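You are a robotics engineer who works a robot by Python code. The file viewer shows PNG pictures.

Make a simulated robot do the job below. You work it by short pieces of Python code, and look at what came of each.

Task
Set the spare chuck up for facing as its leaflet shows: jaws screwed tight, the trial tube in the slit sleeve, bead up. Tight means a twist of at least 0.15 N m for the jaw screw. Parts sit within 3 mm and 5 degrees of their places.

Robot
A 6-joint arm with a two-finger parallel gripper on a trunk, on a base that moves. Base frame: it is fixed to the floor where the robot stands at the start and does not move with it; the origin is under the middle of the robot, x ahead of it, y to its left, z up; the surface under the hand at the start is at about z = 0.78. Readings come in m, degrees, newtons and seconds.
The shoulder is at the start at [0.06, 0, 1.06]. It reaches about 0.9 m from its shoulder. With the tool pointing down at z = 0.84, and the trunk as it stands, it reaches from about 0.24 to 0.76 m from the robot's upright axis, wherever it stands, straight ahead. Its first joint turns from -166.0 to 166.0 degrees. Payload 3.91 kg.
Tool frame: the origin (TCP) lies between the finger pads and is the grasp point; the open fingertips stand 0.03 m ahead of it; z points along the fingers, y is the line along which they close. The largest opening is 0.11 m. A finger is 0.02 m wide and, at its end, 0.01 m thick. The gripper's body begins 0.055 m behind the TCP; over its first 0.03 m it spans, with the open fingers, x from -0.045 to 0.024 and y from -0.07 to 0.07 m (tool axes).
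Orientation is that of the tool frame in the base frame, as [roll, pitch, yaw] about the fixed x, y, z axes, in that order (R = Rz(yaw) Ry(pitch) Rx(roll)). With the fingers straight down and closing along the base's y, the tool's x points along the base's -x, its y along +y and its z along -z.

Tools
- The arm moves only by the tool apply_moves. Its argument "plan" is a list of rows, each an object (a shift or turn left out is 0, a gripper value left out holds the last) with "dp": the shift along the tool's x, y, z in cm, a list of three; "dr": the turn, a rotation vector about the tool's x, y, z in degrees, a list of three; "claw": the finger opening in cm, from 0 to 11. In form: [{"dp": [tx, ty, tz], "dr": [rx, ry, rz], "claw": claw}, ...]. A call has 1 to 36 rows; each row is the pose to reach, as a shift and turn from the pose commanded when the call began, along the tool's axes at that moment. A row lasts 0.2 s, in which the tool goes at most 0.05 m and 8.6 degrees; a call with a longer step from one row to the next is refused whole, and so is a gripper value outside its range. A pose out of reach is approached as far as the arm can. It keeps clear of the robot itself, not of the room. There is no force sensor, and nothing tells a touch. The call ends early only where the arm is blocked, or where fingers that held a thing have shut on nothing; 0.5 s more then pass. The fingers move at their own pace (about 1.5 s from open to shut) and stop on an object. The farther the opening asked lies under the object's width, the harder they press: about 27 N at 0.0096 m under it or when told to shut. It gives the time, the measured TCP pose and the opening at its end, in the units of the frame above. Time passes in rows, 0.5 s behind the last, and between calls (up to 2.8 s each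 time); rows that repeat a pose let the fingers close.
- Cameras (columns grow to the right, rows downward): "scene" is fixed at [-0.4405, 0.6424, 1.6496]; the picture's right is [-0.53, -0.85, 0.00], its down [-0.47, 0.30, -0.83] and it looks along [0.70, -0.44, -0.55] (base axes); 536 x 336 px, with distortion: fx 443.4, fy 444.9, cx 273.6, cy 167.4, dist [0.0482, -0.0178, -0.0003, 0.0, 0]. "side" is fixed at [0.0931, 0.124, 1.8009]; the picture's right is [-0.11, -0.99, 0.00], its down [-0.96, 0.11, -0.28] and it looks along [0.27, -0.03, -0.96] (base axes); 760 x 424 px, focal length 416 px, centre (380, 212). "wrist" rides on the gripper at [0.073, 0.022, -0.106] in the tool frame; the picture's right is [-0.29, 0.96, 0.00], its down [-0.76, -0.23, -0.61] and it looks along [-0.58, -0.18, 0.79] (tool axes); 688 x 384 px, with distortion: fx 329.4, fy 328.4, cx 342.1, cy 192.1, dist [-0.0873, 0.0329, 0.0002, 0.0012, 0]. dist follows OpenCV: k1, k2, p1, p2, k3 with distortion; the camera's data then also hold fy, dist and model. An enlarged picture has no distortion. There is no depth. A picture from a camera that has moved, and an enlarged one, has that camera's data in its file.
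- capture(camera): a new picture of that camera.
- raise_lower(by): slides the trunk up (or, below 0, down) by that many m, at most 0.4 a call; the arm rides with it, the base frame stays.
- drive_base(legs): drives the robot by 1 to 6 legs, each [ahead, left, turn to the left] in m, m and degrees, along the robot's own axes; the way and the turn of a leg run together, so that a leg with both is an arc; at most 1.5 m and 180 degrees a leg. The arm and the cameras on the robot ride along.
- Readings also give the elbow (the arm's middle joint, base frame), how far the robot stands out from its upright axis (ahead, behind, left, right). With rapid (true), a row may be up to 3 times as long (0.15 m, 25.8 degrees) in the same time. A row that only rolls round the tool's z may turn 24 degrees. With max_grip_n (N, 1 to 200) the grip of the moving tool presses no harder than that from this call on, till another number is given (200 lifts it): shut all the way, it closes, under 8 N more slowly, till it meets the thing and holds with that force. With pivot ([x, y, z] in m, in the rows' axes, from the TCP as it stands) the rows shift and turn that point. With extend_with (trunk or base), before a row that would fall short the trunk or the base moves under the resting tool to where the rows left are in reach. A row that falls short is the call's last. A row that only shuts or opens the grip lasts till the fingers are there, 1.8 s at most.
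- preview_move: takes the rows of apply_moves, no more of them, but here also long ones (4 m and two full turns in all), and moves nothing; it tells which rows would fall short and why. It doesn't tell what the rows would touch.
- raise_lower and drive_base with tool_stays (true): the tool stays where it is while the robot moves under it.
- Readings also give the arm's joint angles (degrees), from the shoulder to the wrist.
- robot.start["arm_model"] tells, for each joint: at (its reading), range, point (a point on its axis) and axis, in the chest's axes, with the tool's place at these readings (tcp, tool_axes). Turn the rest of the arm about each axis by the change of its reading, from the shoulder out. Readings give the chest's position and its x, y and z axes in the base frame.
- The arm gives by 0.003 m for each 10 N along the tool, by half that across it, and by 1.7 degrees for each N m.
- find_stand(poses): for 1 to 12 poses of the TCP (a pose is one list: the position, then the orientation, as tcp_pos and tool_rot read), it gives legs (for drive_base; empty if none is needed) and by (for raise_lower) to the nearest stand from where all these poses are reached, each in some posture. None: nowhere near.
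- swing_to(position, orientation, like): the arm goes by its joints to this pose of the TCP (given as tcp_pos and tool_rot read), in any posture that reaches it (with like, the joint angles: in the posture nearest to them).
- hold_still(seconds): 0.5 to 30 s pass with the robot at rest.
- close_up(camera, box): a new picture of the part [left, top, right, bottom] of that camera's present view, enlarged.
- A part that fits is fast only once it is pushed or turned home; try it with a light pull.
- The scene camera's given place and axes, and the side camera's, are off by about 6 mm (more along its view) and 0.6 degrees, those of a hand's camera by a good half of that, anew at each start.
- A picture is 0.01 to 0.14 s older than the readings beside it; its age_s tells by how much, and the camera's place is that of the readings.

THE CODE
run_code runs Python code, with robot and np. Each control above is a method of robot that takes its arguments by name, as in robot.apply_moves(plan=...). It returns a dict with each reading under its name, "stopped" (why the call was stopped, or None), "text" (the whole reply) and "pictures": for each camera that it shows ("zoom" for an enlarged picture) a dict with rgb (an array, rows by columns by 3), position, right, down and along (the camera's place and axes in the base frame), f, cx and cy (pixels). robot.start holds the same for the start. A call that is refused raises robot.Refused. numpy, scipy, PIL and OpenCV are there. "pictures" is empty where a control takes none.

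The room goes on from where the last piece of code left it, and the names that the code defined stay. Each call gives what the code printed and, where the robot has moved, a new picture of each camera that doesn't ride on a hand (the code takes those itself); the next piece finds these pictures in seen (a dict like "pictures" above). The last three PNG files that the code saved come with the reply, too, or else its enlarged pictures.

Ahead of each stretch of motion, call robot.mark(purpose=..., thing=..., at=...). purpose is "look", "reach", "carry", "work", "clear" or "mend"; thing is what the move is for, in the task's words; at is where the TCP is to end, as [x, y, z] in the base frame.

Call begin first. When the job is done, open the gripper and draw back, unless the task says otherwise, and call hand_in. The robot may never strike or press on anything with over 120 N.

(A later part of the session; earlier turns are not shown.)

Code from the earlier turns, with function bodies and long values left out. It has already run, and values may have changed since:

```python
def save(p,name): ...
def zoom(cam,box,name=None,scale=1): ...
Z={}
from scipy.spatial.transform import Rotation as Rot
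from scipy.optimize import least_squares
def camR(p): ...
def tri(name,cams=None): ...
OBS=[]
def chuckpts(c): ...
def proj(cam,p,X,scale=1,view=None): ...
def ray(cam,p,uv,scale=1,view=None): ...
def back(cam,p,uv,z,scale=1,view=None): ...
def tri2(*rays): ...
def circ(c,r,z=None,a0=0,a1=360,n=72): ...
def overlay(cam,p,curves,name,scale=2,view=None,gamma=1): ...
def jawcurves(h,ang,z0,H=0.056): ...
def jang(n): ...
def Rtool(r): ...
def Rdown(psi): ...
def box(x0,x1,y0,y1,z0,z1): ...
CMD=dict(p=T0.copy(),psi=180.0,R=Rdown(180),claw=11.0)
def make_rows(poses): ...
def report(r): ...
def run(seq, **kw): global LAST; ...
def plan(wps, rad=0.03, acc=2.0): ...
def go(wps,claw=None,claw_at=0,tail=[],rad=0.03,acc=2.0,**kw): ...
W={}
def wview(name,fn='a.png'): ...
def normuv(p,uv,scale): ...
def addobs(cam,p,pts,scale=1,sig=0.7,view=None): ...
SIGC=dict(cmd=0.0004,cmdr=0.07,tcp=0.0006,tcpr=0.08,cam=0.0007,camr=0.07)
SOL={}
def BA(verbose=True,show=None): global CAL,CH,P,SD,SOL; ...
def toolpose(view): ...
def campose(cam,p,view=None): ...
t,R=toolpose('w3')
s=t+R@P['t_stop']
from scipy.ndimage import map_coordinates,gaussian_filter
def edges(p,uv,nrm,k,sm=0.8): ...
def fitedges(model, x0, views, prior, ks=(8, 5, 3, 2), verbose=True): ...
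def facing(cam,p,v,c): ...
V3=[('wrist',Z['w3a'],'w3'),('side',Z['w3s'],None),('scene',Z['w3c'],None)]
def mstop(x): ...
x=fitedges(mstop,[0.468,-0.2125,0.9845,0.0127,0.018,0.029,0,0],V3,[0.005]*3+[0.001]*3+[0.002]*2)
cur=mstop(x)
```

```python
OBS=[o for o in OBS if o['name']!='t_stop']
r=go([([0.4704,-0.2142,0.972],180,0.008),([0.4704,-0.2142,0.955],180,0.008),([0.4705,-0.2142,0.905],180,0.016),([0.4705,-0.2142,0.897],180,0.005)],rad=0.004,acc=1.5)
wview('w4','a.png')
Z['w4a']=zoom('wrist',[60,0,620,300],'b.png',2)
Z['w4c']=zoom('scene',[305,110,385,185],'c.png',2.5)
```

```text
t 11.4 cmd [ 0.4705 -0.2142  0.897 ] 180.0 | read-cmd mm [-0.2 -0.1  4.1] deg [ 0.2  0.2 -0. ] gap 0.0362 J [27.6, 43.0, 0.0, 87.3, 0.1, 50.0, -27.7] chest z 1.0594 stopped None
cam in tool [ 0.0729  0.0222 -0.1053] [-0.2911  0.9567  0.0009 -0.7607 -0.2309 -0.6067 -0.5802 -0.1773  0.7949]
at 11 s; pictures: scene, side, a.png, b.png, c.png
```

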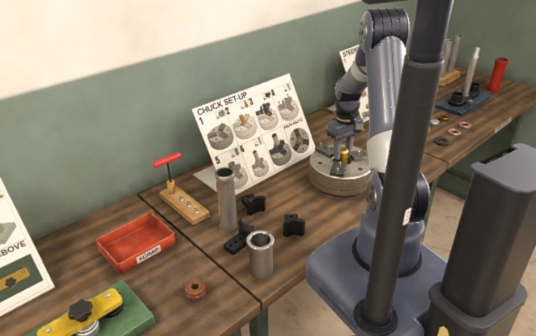

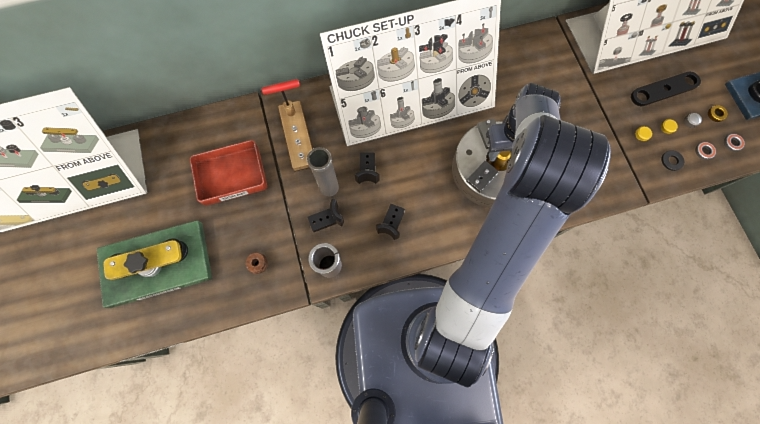

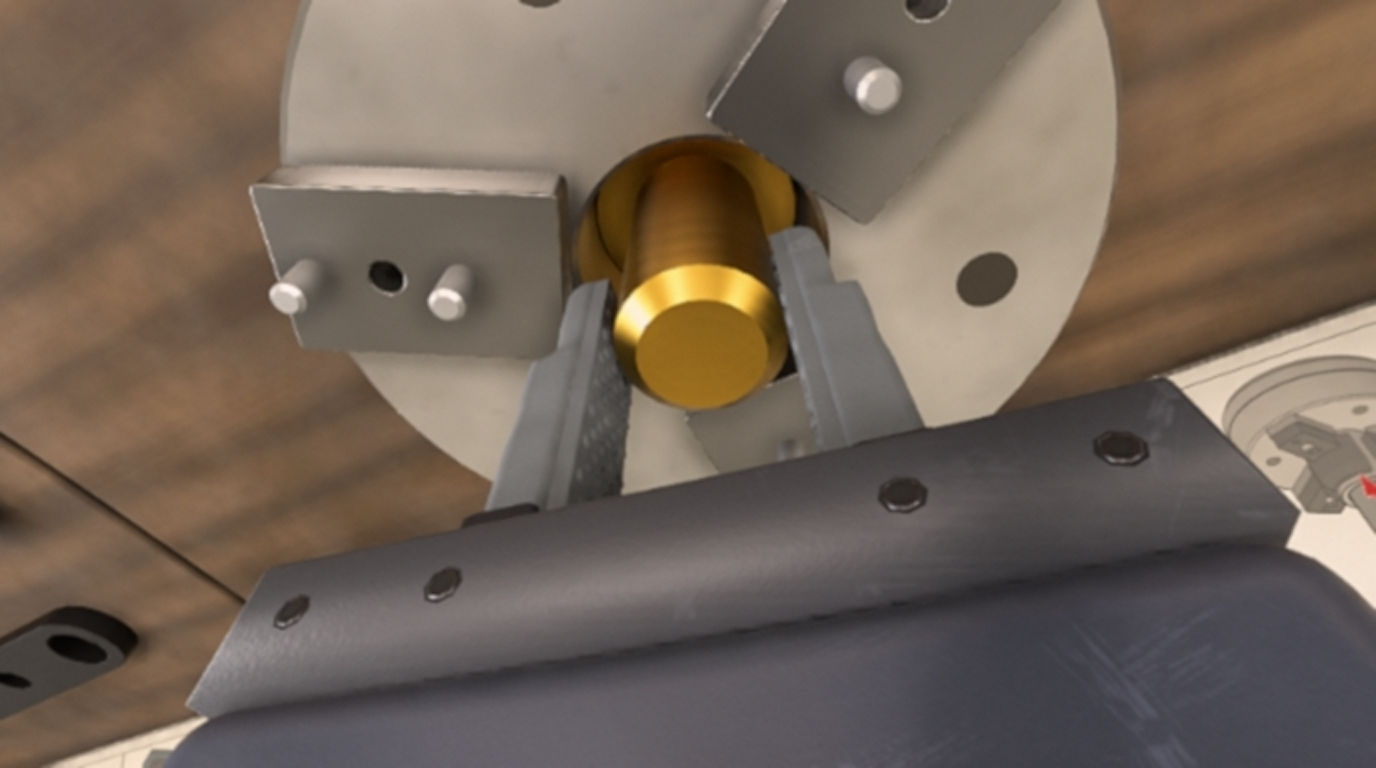

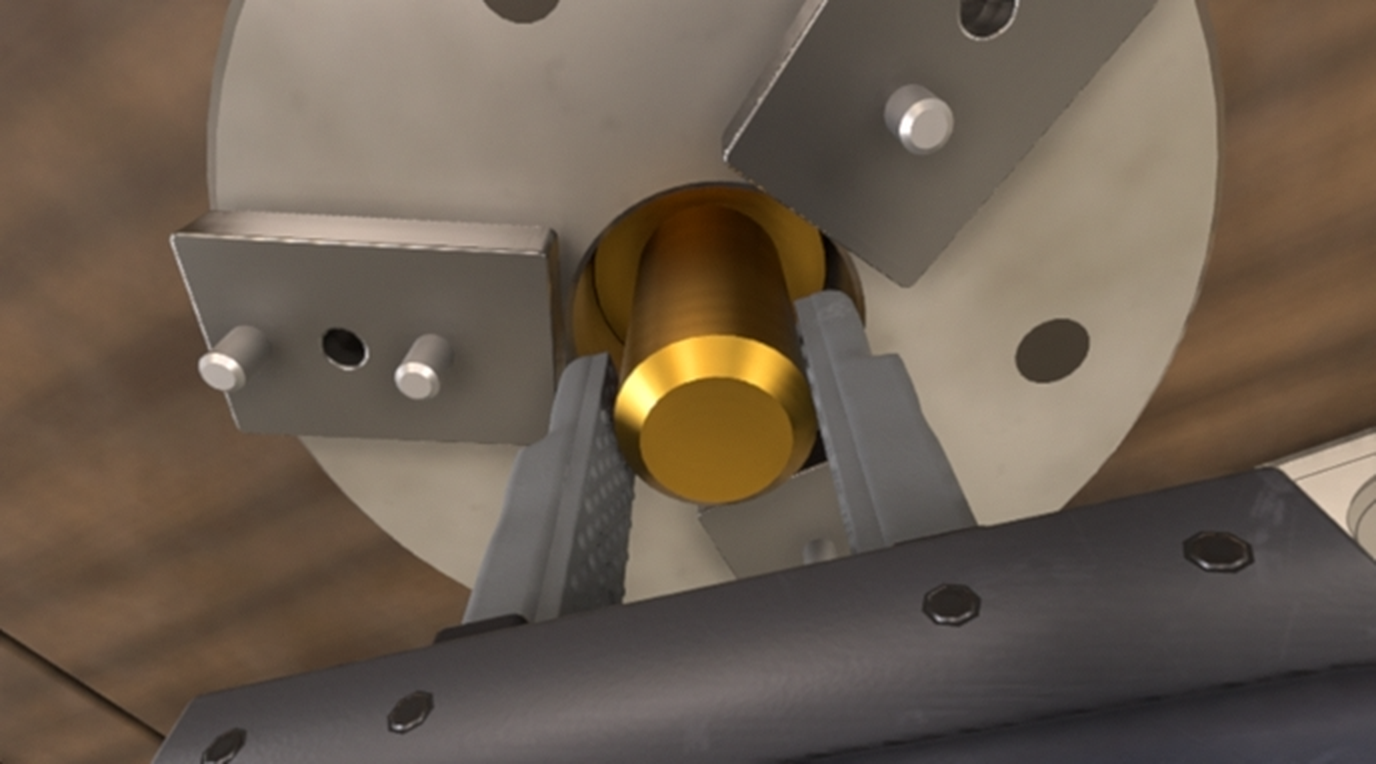

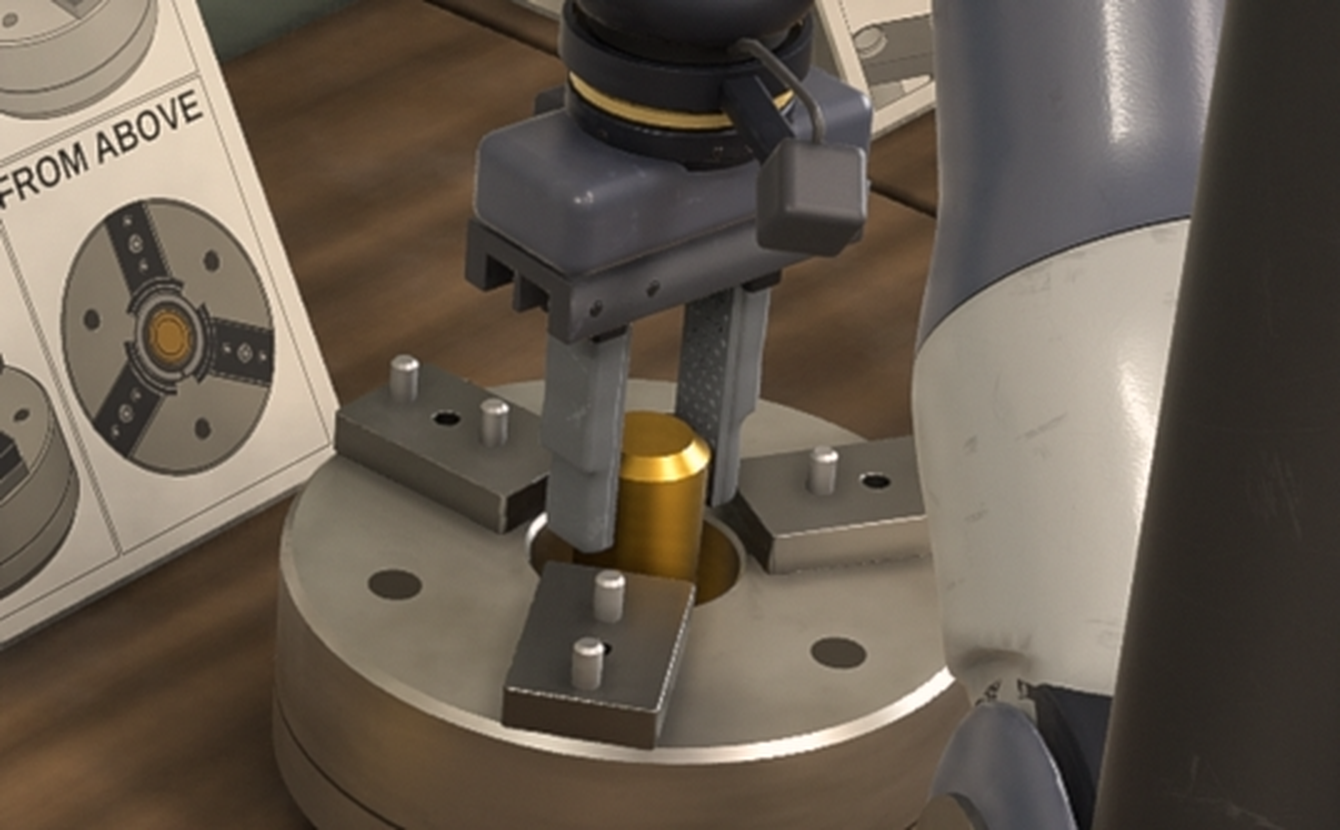

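```python
RAD=dict(i=0.0029,o=0.0029,h=0.0044)
def feat_r(n):
    if n in('AB','AC','BC'): return 0.0079
    if n[0]=='J' or n.startswith('t_J'): return 0.0043
    return RAD[n[-1]]
def autoobs(cam,p,view,names,add=True,k0=10,pts=None,rad=None,minq=0.6):
    out={};cur=[]
    for n in names:
        X=P[n] if pts is None or n not in pts else pts[n]
        c=circ(X,feat_r(n) if rad is None else rad,None,0,352.5,48);uv0=proj(cam,p,c,1,view);u0=proj(cam,p,X,1,view)[0]
        h,w=p['rgb'].shape[:2]
        if not(3<u0[0]<w-3 and 3<u0[1]<h-3): continue
        tg=np.roll(uv0,-1,0)-np.roll(uv0,1,0);nr=np.c_[-tg[:,1],tg[:,0]];nr/=np.linalg.norm(nr,axis=1)[:,None]
        edges(p,uv0,nr,1)
        if '_gx' not in p: p['_gy'],p['_gx']=np.gradient(p['_sm'].mean(-1))
        sh=np.array([(a,b) for a in np.arange(-k0,k0+.1,0.5) for b in np.arange(-k0,k0+.1,0.5)]);q=uv0[None]+sh[:,None]
        g=np.abs(map_coordinates(p['_gx'],[q[...,1],q[...,0]],order=1)*nr[:,0]+map_coordinates(p['_gy'],[q[...,1],q[...,0]],order=1)*nr[:,1])
        x=np.r_[sh[np.sqrt(g).sum(1).argmax()],1.0]
        for k in(2,1.5):
            uv=u0+x[:2]+(uv0-u0)*x[2];e,ok=edges(p,uv,nr,k)
            f=lambda x:np.r_[(((u0+x[:2]+(uv0-u0)*x[2])-e)*nr).sum(1)[ok],(x[2]-1)*5]
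            if ok.sum()<8: break
            s=least_squares(f,x,loss='cauchy',f_scale=0.4);x=s.x
        if ok.sum()<8: continue
        ql=(np.abs(s.fun[:-1])<0.6).sum()/48
        print(n,x.round(2),round(ql,2),end=' | ')
        if ql>=minq: out[n]=tuple(u0+x[:2])
    print()
    if add: addobs(cam,p,out,1,sig=0.5,view=view)
    return out
W['w4']['loose']=6
addobs('wrist',Z['w4a'],dict(Bi=(927,128),Co=(220,373),Ch=(345,349),Ci=(417,383),AB=(1052,350)),2,view='w4')
addobs('scene',Z['w4c'],dict(T4=(597,308),T3=(654,288)),2.5,view='w4')
BA(show=['w','o','c','vw4','pJ1h'])
def jaw_grip(n,r=0.065):
    a=jang(n);d=np.array([np.cos(a),np.sin(a),0]);return P[n+'h']+d*(r-0.075)+[0,0,-0.018+0.033],np.degrees(a)
OFF=lambda:SOL['off'][:3]
g,a=jaw_grip('J1');g=g-OFF();print(g,a)
robot.mark(purpose='clear',thing='brass stop',at=[0.4705,-0.2142,0.9])
run([[CMD['p']+[0,0,0.003],180,4.3],[CMD['p']+[0,0,0.003],180,4.3]])
robot.mark(purpose='reach',thing='first jaw',at=g.tolist())
p=CMD['p'].copy()
r=go([([p[0],p[1],0.965],180,0.03),([g[0],g[1],0.93],180+a,0.045),(g+[0,0,0.03],180+a,0.03),(g,180+a,0.015)],claw=5.6,claw_at=3,rad=0.03)
wview('w5','a.png');
```

```text
wrist [-4.35  0.97 -1.48] [ 0.5   0.38 -0.19] sd [0.23 0.38 1.  ]
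off [-0.37  0.8   0.37] [-0.    0.03  0.01] sd [0.39 0.38 0.38]
chuck [ 0.4695 -0.2131  0.1801  0.0569  0.0749  0.0929  0.8833  0.8708  0.075   0.8571] sd [0.6 0.4 1.5 0.1 0.1 0.1 1.  1.  0.1 1. ]
vw4 [-0.22 -0.09  3.78] [ 0.22  0.2  -0.05] sd [0.42 0.38 0.42]
pJ1h [0.5199 0.1098 0.7969] sd [0.7 0.5 1.2]
rms 0.4855390848169354 []
[0.5103 0.11   0.8115] -5.778715772629686
t 12.3 cmd [ 0.4705 -0.2142  0.9   ] 180 | read-cmd mm [1.5 0.3 1.6] deg [-0.2 -0.1 -0.1] gap 0.0426 J [27.5, 42.7, 0.0, 87.7, 0.0, 49.3, -27.5] chest z 1.0593 stopped None
t 16.5 cmd [0.5103 0.11   0.8115] 174.22 | read-cmd mm [-0.3 -0.9 -1.1] deg [ 0.22  0.18 -0.02] gap 0.0559 J [-13.5, 53.9, 0.0, 87.5, 0.4, 38.6, 18.9] chest z 1.0588 stopped None
cam in tool [ 0.0734  0.0215 -0.107 ] [-0.2893  0.9573 -0.0001 -0.7613 -0.2301 -0.6063 -0.5804 -0.1753  0.7953]
at 17 s; pictures: scene, side, a.png
```

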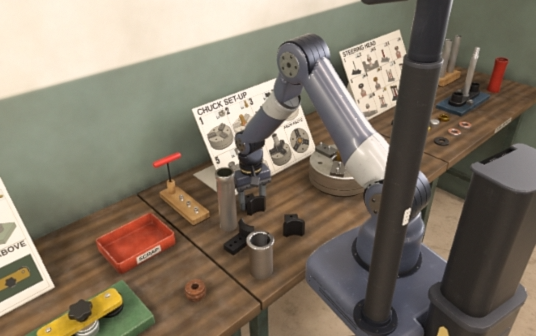

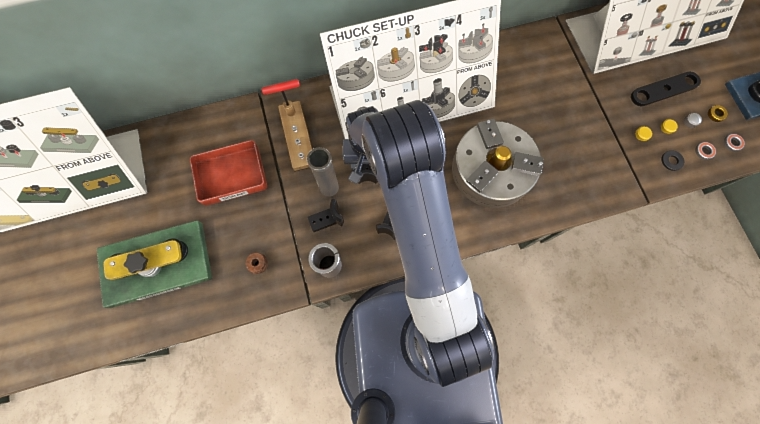

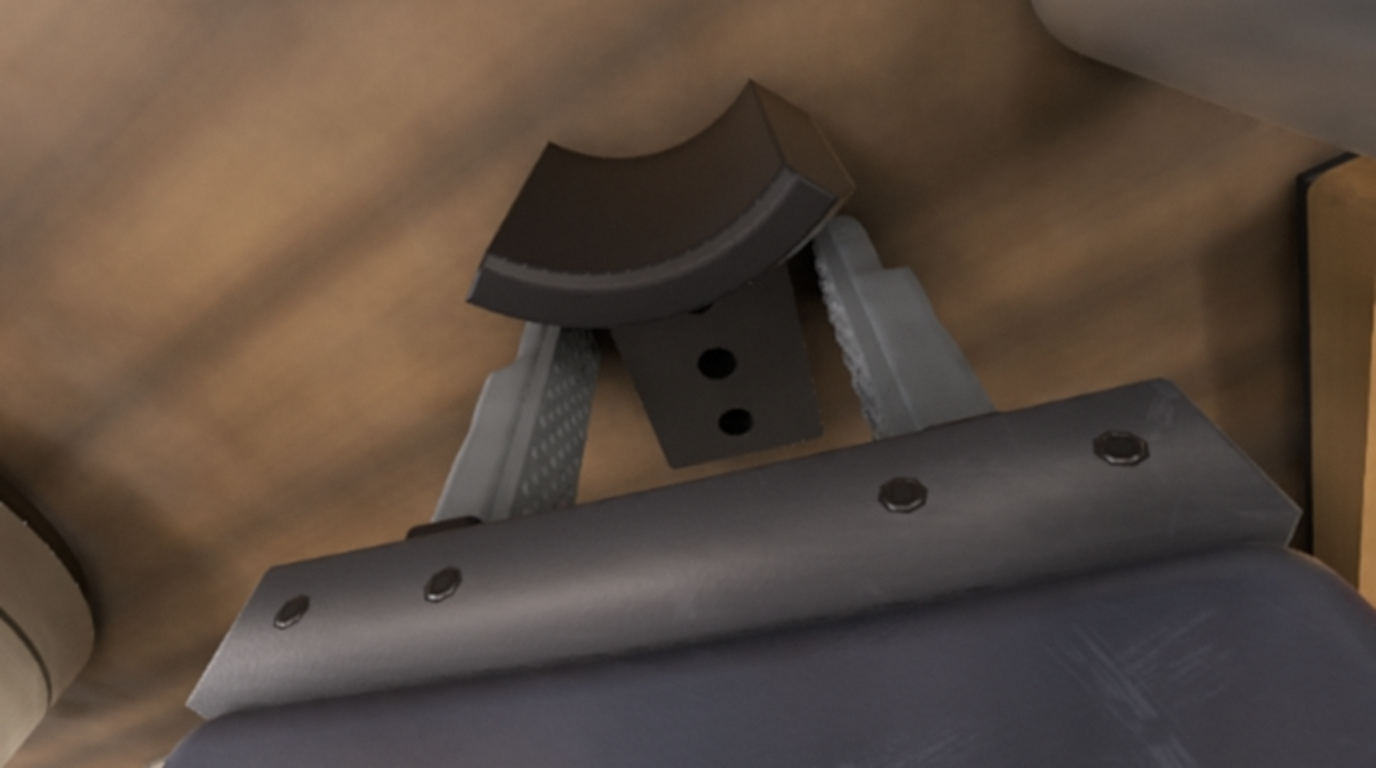

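```python
Z['w5a']=zoom('wrist',[200,30,480,245])
autoobs('wrist',Z['w5a'],'w5',['J1h','J1o'])
addobs('wrist',W['w5']['p'],dict(J1br=(549,141),J1bl=(752,79)),2,sig=0.7,view='w5')
Z['s_ch2']=zoom('side',[440,118,560,200])
autoobs('side',Z['s_ch2'],'side',['AB','AC','BC','Ch','Co','Ci','Ah','Bh'],k0=4)
run([[CMD['p'],CMD['psi'],0.0]])
def chuck_dir(k): a=CH[2]+'ABC'.index(k)*2*np.pi/3; return np.array([np.cos(a),np.sin(a),0]),np.degrees(a)
d,a=chuck_dir('A'); tg=np.r_[CH[:2],CH[7]+0.033]+d*0.065-OFF()
robot.mark(purpose='carry',thing='first jaw',at=tg.tolist())
p=CMD['p'].copy()
r=go([([p[0],p[1],0.95],CMD['psi'],0.035),([tg[0],tg[1],0.955],180+a,0.045),(tg+[0,0,0.018],180+a,0.015)],rad=0.05)
wview('w6',None)
Z['w6a']=zoom('wrist',[60,0,620,300],'a.png',2)
Z['w6s']=zoom('side',[430,95,557,166],'b.png',2)
Z['w6c']=zoom('scene',[285,110,374,166],'c.png',2.5)
```

```text
J1h [3.95 1.04 1.01] 1.0 | J1o [3.44 1.44 0.98] 1.0 | 
AB [ 0.11 -0.05  1.  ] 1.0 | AC [ 0.21 -0.09  1.01] 1.0 | BC [-0.07  0.09  1.  ] 1.0 | Ch [0.3  0.71 0.94] 1.0 | Co [ 1.13 -0.44  1.01] 0.96 | Ci [ 1.01 -0.49  1.  ] 0.92 | Ah [0.34 0.34 0.95] 1.0 | Bh [0.04 0.65 0.95] 1.0 | 
t 17.3 cmd [0.5103 0.11   0.8115] 174.22 | read-cmd mm [-0.3 -0.4 -0.6] deg [-0.01 -0.1   0.08] gap 0.0402 J [-13.7, 53.8, 0.0, 87.7, 0.0, 38.4, 19.4] chest z 1.0589 stopped None
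t 20.9 cmd [ 0.5338 -0.2022  0.9214] 190.32 | read-cmd mm [ 0.2  1.4 -0.8] deg [-0.12  0.08 -0.02] gap 0.0402 J [23.0, 46.8, 0.0, 75.1, -0.1, 58.0, -33.2] chest z 1.0609 stopped None
cam in tool [ 0.0727  0.0213 -0.1066] [-0.2892  0.9573  0.0003 -0.7601 -0.2294 -0.608  -0.5819 -0.1761  0.794 ]
at 21 s; pictures: scene, side, a.png, b.png, c.png
```

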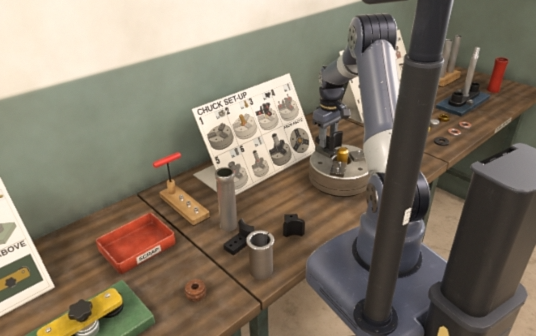

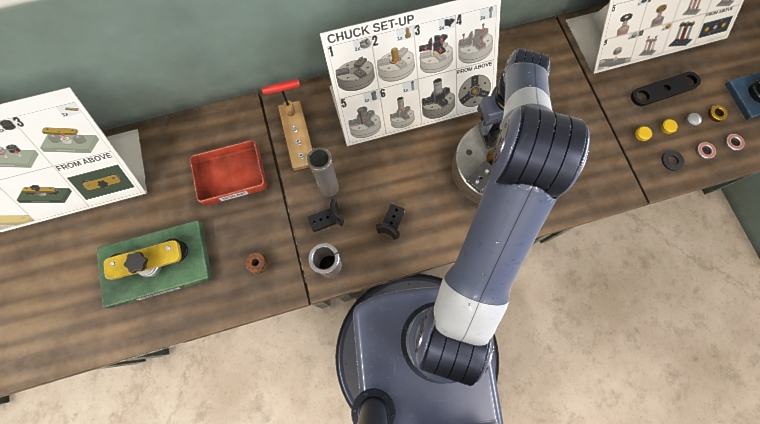

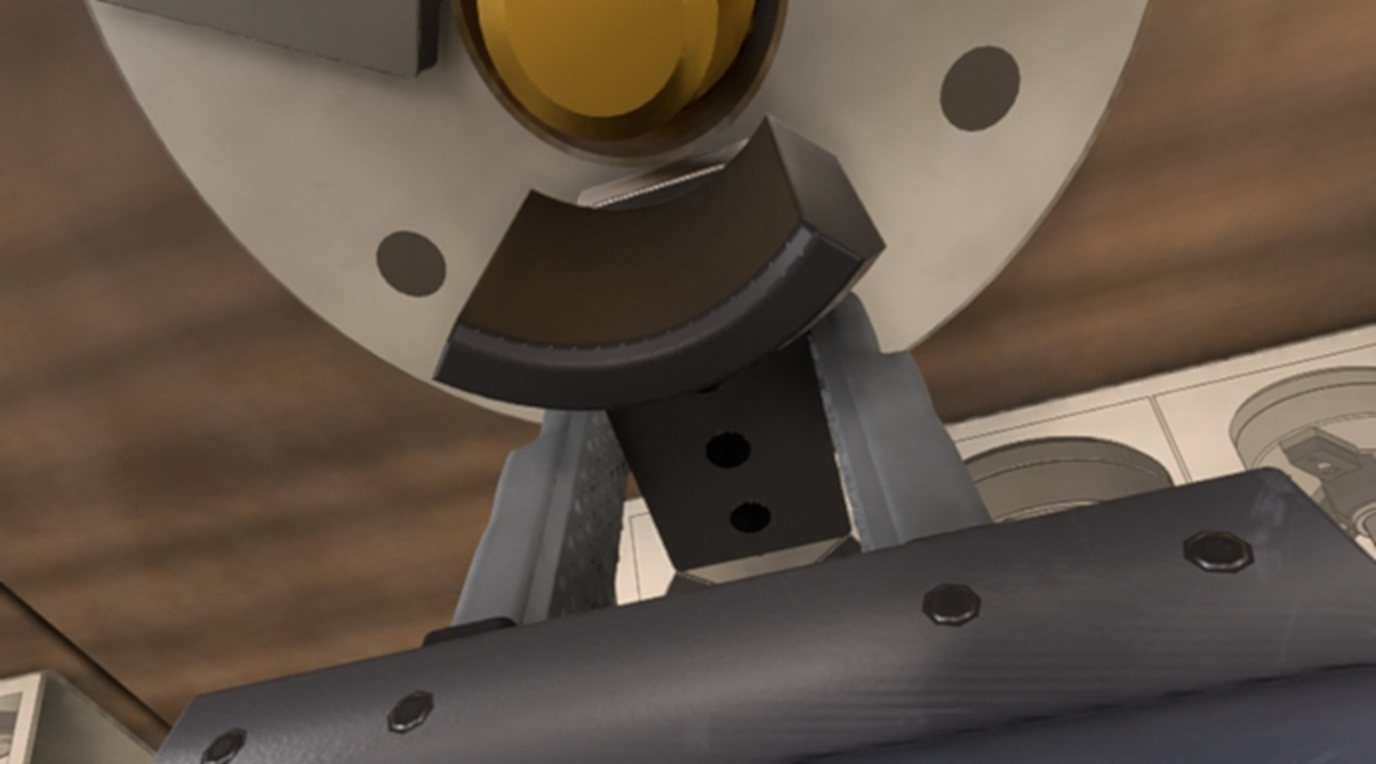

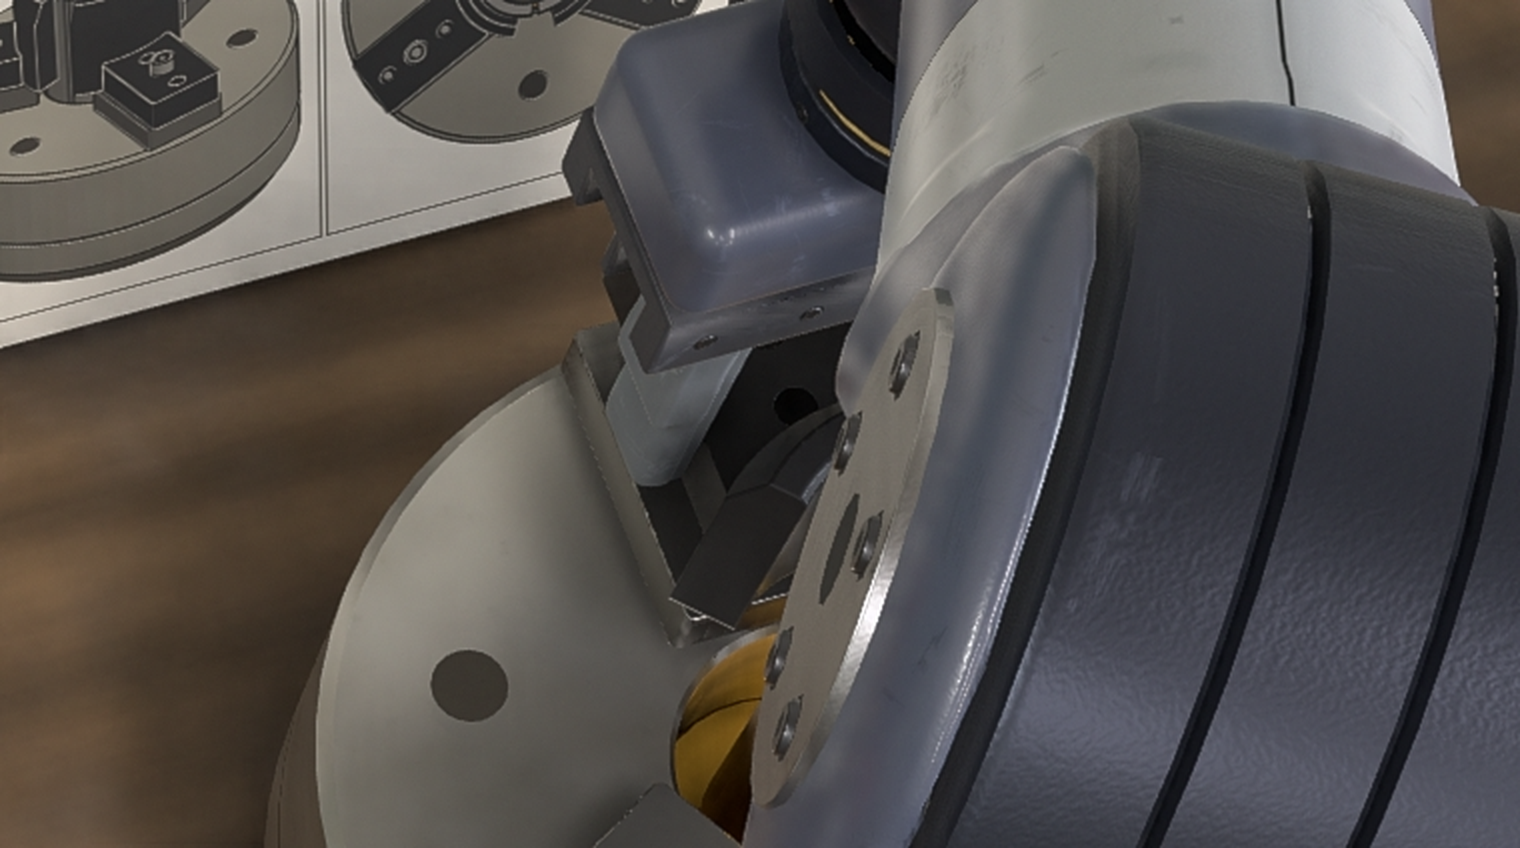

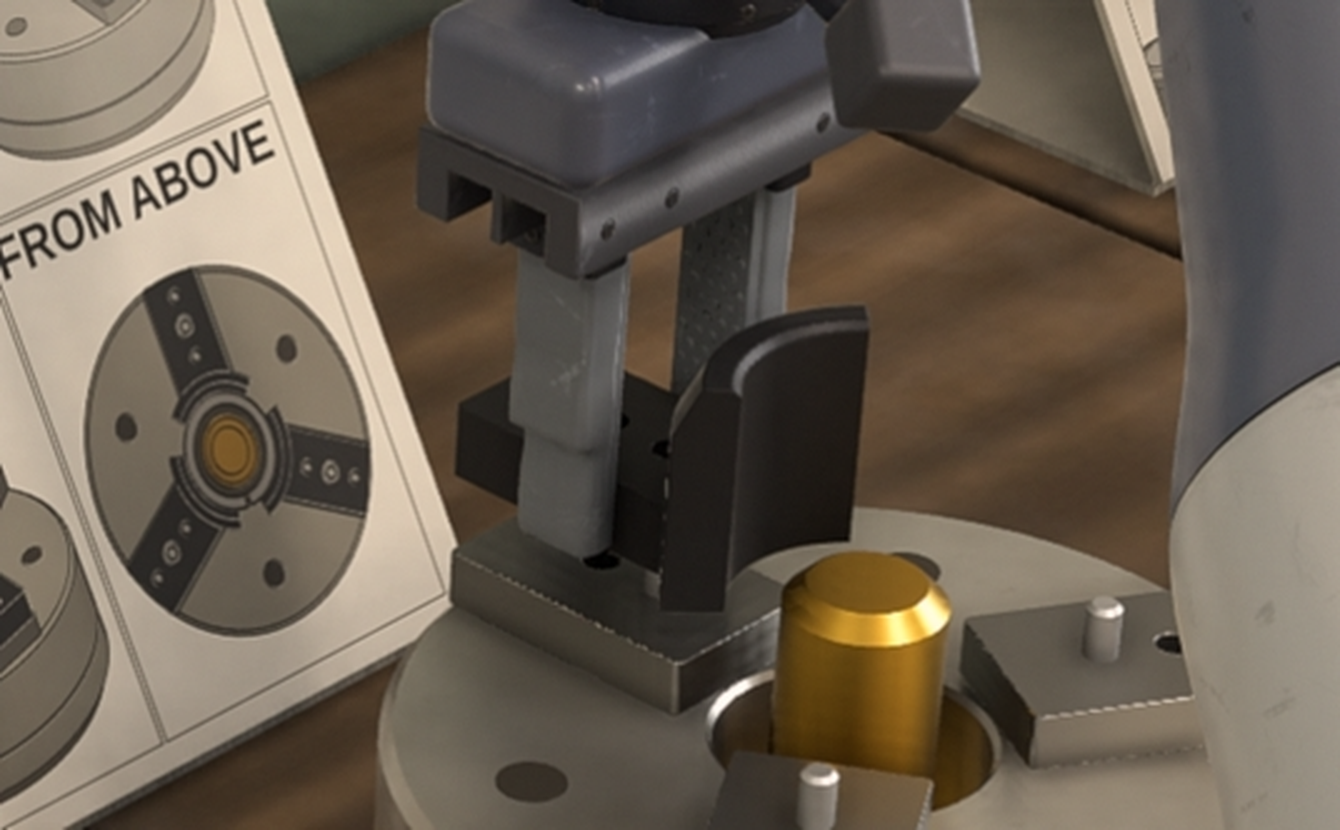

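```python
autoobs('wrist',Z['w6a'],'w6',['AB','AC'])
addobs('side',Z['w6s'],dict(T4=(706,342),T3=(811,314)),2,view='w6')
addobs('scene',Z['w6c'],dict(T4=(608,229),T3=(672,197),T1=(823,122)),2.5,view='w6')
BA(show=['w','o','c','f','v','pJ1'])
def jawlocal(n):
    a=jang(n);R=Rot.from_euler('z',a).as_matrix();return {k:R.T@(P[n+k]-P[n+'h']) for k in['i','h','o','bl','br']}
print(jawlocal('J1'),jawlocal('J2'))
JL=dict(i=[-0.018,0,0],h=[0,0,0],o=[0.018,0,0]);b=(jawlocal('J1')['bl']+jawlocal('J1')['br']*[1,-1,1])/2;JL['bl']=b;JL['br']=b*[1,-1,1]
def fitjaw(obs,h0,a0):
    def pose(x): return x[:3],Rot.from_euler('z',np.radians(a0)).as_matrix()@Rot.from_rotvec(x[3:]).as_matrix()
    def res(x):
        t,R=pose(x);r=[]
        for cam,p,v,sc,pts in obs:
            for k,uv in pts.items(): r.append((proj(cam,p,t+R@np.array(JL[k]),sc,v)[0]-uv)/sc)
        return np.concatenate(r+[x[3:]/np.radians(1.5)*0.5])
    s=least_squares(res,np.r_[h0,0,0,0],x_scale=0.001);print('res',s.fun.round(1));print('jaw hole',s.x[:3],'roll,pitch,yaw',np.degrees(s.x[3:]).round(2));return pose(s.x)
d,a=chuck_dir('A')
t,R=fitjaw([('wrist',Z['w6a'],'w6',2,dict(h=(728,450),o=(750,517),br=(531,189),bl=(768,114))),('side',Z['w6s'],None,2,dict(i=(796,406),bl=(734,628))),('scene',Z['w6c'],None,2.5,dict(bl=(724,610),br=(851,541)))],P['Ah']+[0,0,0.036],a)
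for k in 'iho': print(k,(t+R@(np.array(JL[k])-[0,0,0.018])-P['A'+k])*1000)
tt,RT=toolpose('w6');print(RT.T@(t-tt))
```

```text
AB [ 1.37 -2.4   1.01] 1.0 | AC [-0.13 -1.16  1.01] 1.0 | 
wrist [-4.34  0.96 -1.27] [ 0.5   0.36 -0.14] sd [0.21 0.37 0.97]
off [-0.25  0.59  0.11] [0.02 0.06 0.  ] sd [0.34 0.34 0.33]
chuck [ 0.4694 -0.213   0.1793  0.0569  0.075   0.0929  0.8831  0.8704  0.075   0.8568] sd [0.6 0.4 1.2 0.1 0.1 0.1 1.  1.  0.1 1. ]
fing [0.0097 0.03   0.0007] sd [0.2 0.4 0.3]
vw0 [-0.19  0.21 -0.06] [-0.   -0.02 -0.01] sd [0.36 0.37 0.38]
vw1 [0.07 0.79 0.21] [0.01 0.04 0.01] sd [0.34 0.34 0.34]
vw2 [-0.33  0.87  0.23] [ 0.01  0.1  -0.01] sd [0.34 0.35 0.34]
vw3 [-1.43  1.21  0.58] [0.07 0.07 0.02] sd [0.35 0.34 0.38]
vw4 [-0.4 -0.   3.7] [ 0.22  0.21 -0.06] sd [0.37 0.35 0.38]
vw5 [-0.41 -0.2  -0.14] [0.09 0.1  0.01] sd [0.38 0.41 0.4 ]
vw6 [ 0.28  0.59 -0.2 ] [-0.02  0.05 -0.01] sd [0.35 0.34 0.37]
pJ1bl [0.4696 0.1368 0.7792] sd [0.6 0.5 1.1]
pJ1br [0.4651 0.0936 0.7792] sd [0.6 0.5 1.1]
pJ1h [0.5201 0.1097 0.7969] sd [0.6 0.4 1. ]
pJ1i [0.5023 0.1115 0.7969] sd [0.6 0.4 1. ]
pJ1o [0.538  0.1079 0.7969] sd [0.6 0.4 1. ]
rms 2.1538603726053496 [('w3', 'Ao', array([2.2, 0.1])), ('w6', 'T1', array([ 33.8, -16.9]))]
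{'i': array([-0.018,  0.   ,  0.   ]), 'h': array([0., 0., 0.]), 'o': array([0.018, 0.   , 0.   ]), 'bl': array([-0.053 ,  0.0218, -0.0177]), 'br': array([-0.0531, -0.0216, -0.0177])} {'i': array([-0.0179, -0.0001,  0.    ]), 'h': array([0., 0., 0.]), 'o': array([ 0.018 , -0.0001, -0.    ]), 'bl': array([-0.053 ,  0.0216, -0.0177]), 'br': array([-0.0531, -0.0216, -0.0177])}
res [-0.2  0.1  0.1  0.1 -0.5 -0.3 -0.4 -0.2 -0.2  0.4 -0.3 -0.1 -0.3 -0.4 -0.8 -0.2  0.3  0.1  0.1]
jaw hole [ 0.5438 -0.2     0.9067] roll,pitch,yaw [0.78 0.39 0.18]
i [ 0.5421 -0.1683  5.685 ]
h [ 0.475  -0.1236 18.2192]
o [ 0.4763 -0.0665  5.4407]
[-0.0099 -0.0001  0.0146]
at 21 s; pictures: none, as the robot has not moved
```

```python
for o in OBS:
    if o['view']=='w6' and o['name']=='T1': o['name']='T2'
p=CMD['p']+[-0.0005,0.0001,0];psi=CMD['psi']
r=go([(p-[0,0,0.003],psi,0.004),(p-[0,0,0.021],psi,0.004)],rad=0.001,acc=1)
wview('w7',None)
Z['w7a']=zoom('wrist',[60,0,620,300],'a.png',2)
Z['w7c']=zoom('scene',[285,115,374,171],'c.png',2.5)
```

```text
t 22.4 cmd [ 0.5333 -0.2021  0.9004] 190.32 | read-cmd mm [0.7 0.9 3.4] deg [-0.04  0.2  -0.02] gap 0.04 J [23.0, 48.7, 0.0, 75.5, -0.2, 56.0, -33.3] chest z 1.061 stopped None
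cam in tool [ 0.0729  0.0218 -0.1056] [-0.2909  0.9567  0.0013 -0.7602 -0.2303 -0.6075 -0.5809 -0.1777  0.7943]
at 22 s; pictures: scene, side, a.png, c.png
```

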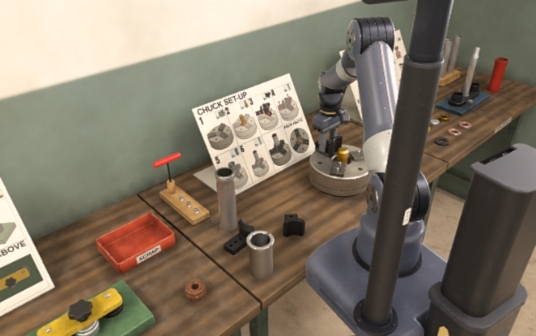

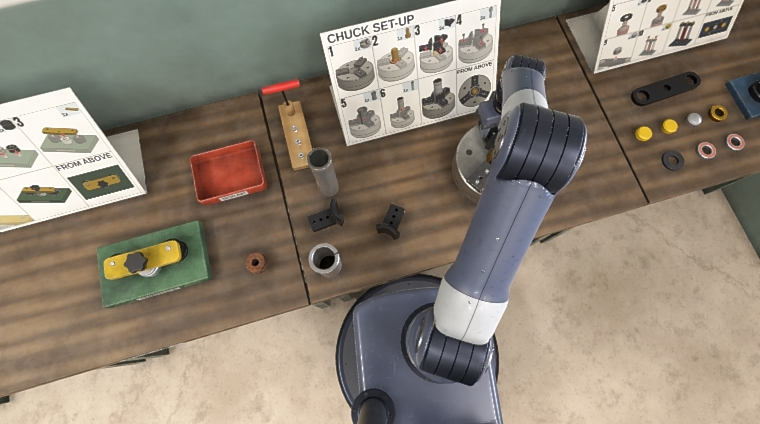

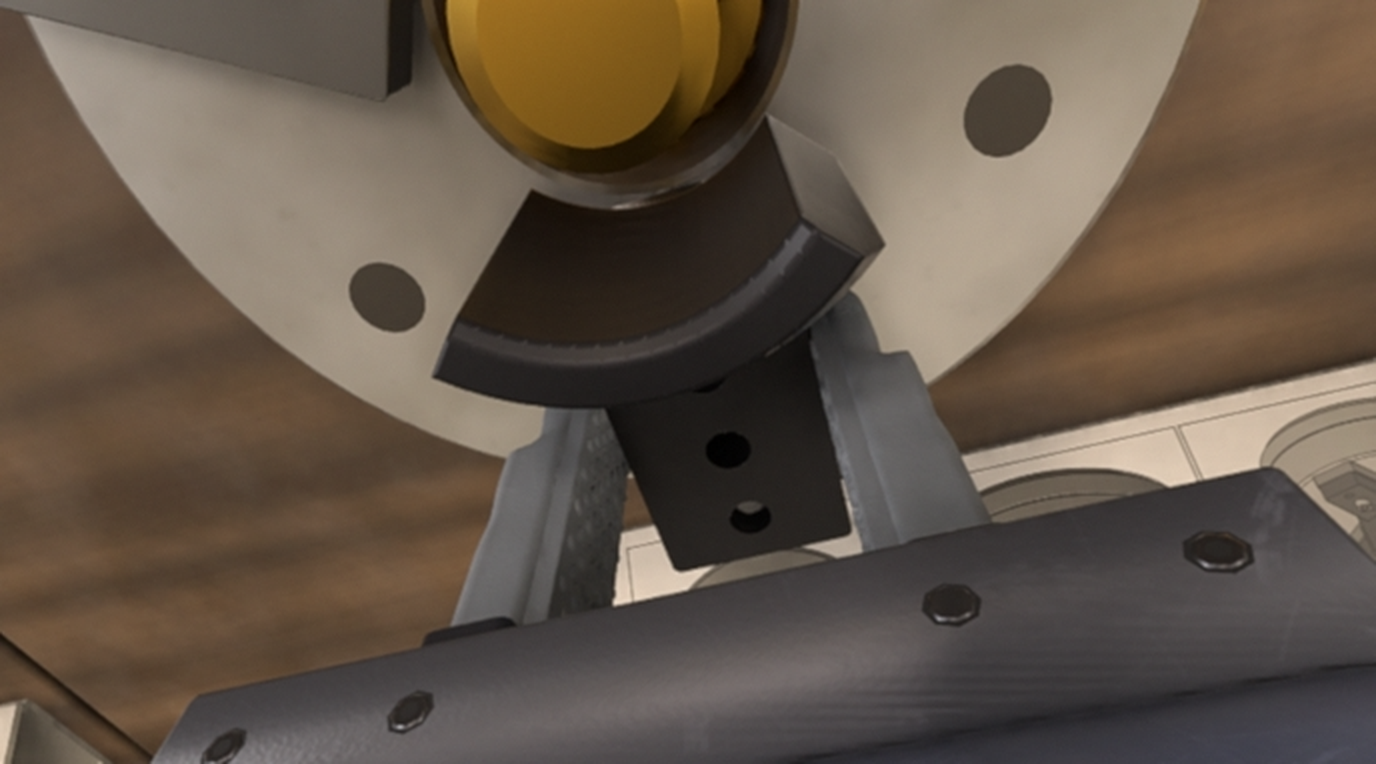

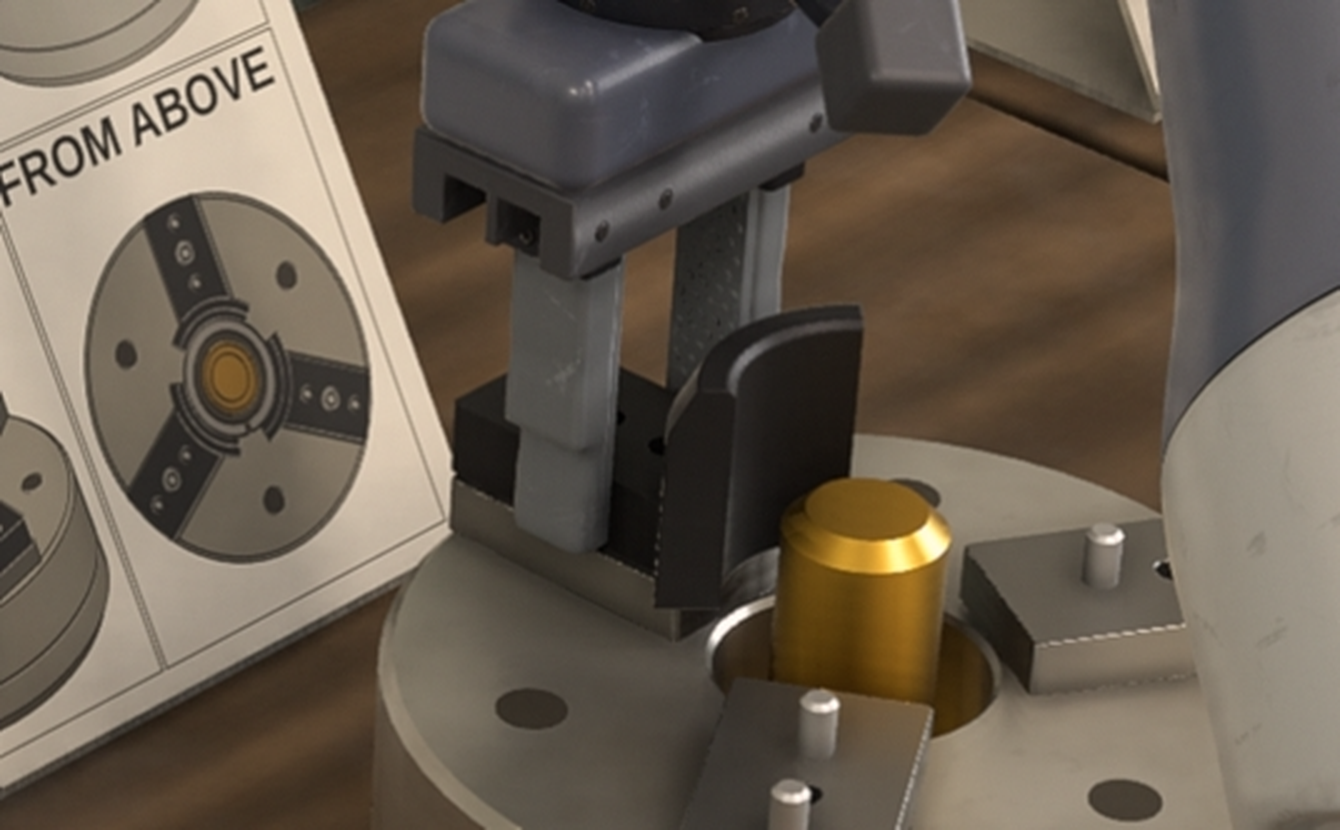

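```python
BA(verbose=False)
robot.mark(purpose='clear',thing='first jaw',at=(CMD['p']+[0,0,0.003]).tolist())
run([[CMD['p']+[0,0,0.003],CMD['psi'],5.6],[CMD['p']+[0,0,0.003],CMD['psi'],5.6]])
g,a=jaw_grip('J2');g=g-OFF();print(g,a)
robot.mark(purpose='reach',thing='second jaw',at=g.tolist())
p=CMD['p'].copy()
r=go([([p[0],p[1],0.99],CMD['psi'],0.03),([g[0],g[1],0.95],180+a,0.045),(g+[0,0,0.03],180+a,0.035),(g,180+a,0.015)],rad=0.03)
wview('w8','a.png')
Z['w8a']=zoom('wrist',[200,30,480,245])
o=autoobs('wrist',Z['w8a'],'w8',['J2h','J2o'])
```

```text
rms 0.5107903733090668 [('w3', 'Ao', array([2.2, 0. ]))]
t 23.5 cmd [ 0.5333 -0.2021  0.9034] 190.32 | read-cmd mm [0.2 1.  0.5] deg [-0.15  0.28 -0.02] gap 0.0557 J [23.0, 48.5, 0.0, 75.6, -0.2, 56.0, -33.2] chest z 1.0609 stopped None
[0.3596 0.062  0.812 ] -27.61506258435343
t 27.8 cmd [0.3596 0.062  0.812 ] 152.38 | read-cmd mm [-0.8  0.3  0.3] deg [-0.13  0.18 -0.08] gap 0.0557 J [-11.7, 43.1, 0.0, 118.4, -0.4, 18.7, 39.7] chest z 1.0593 stopped None
cam in tool [ 0.0729  0.0206 -0.1059] [-0.289   0.9573 -0.0006 -0.7607 -0.23   -0.607  -0.5813 -0.1749  0.7947]
J2h [ 4.01 -1.63  1.  ] 1.0 | J2o [ 4.21 -1.51  0.98] 1.0 |
at 28 s; pictures: scene, side, a.png
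```

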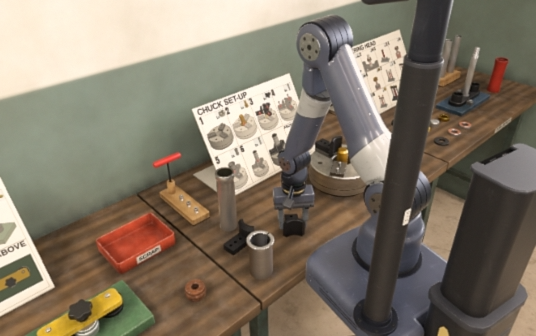

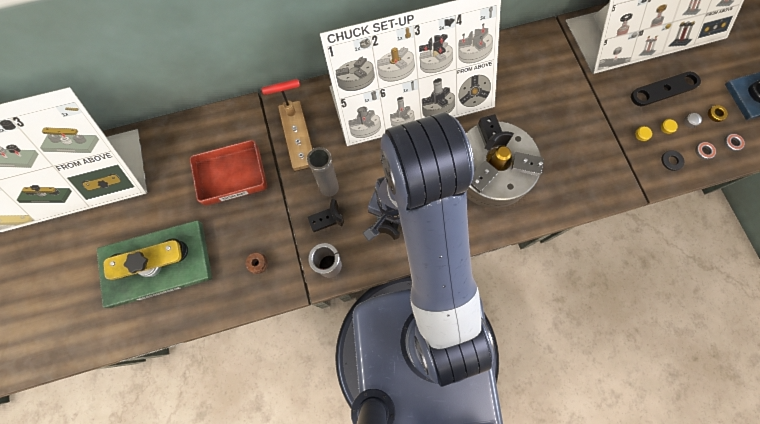

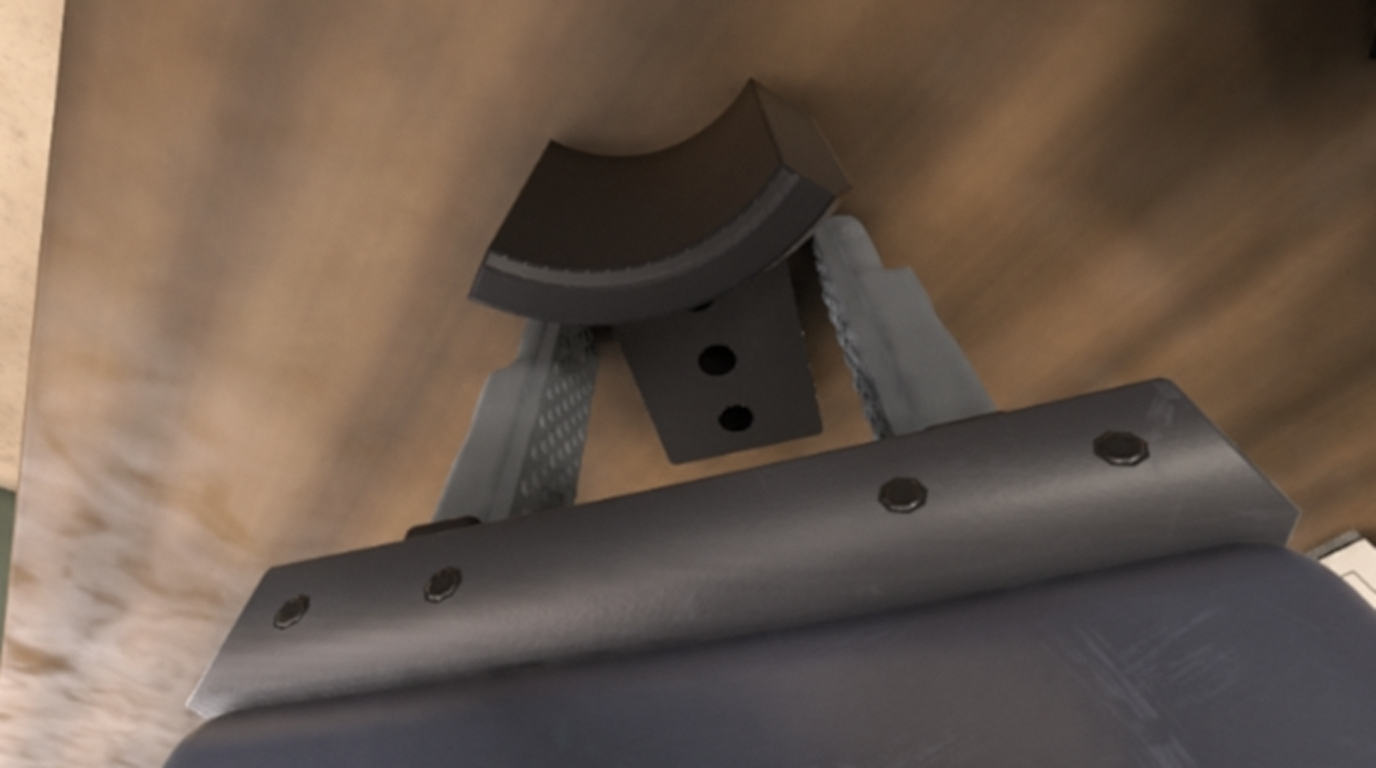

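```python
addobs('wrist',W['w8']['p'],dict(J2br=(552,139),J2bl=(753,78)),2,sig=0.7,view='w8')
Z['s_ch3']=zoom('side',[440,105,567,176])
run([[CMD['p'],CMD['psi'],0.0]])
d,a=chuck_dir('C'); tg=np.r_[CH[:2],CH[7]+0.033]+d*0.065-OFF()
robot.mark(purpose='carry',thing='second jaw',at=tg.tolist())
p=CMD['p'].copy()
r=go([([p[0],p[1],0.965],CMD['psi']-10,0.035),([tg[0],tg[1],0.975],a-180,0.045),(tg+[0,0,0.018],a-180,0.015)],rad=0.05)
wview('w9',None)
Z['w9a']=zoom('wrist',[60,0,620,300],'a.png',2)
Z['w9s']=zoom('side',[450,120,577,191],'b.png',2)
Z['w9c']=zoom('scene',[315,110,404,166],'c.png',2.5)
```

```text
t 28.9 cmd [0.3596 0.062  0.812 ] 152.38 | read-cmd mm [0.4 0.2 1.4] deg [ 0.09 -0.05 -0.08] gap 0.0399 J [-11.5, 43.0, 0.0, 118.4, 0.3, 18.6, 38.9] chest z 1.0593 stopped None
t 33.4 cmd [ 0.4477 -0.2747  0.9215] 70.27 | read-cmd mm [-1.2  2.   0.9] deg [-0.16 -0.15  0.13] gap 0.04 J [35.3, 41.8, 0.0, 84.6, -0.1, 53.5, 74.5] chest z 1.0592 stopped None
cam in tool [ 0.0707  0.0232 -0.1051] [-0.2918  0.9565  0.0015 -0.759  -0.2306 -0.6089 -0.5821 -0.1788  0.7932]
at 33 s; pictures: scene, side, a.png, b.png, c.png
```

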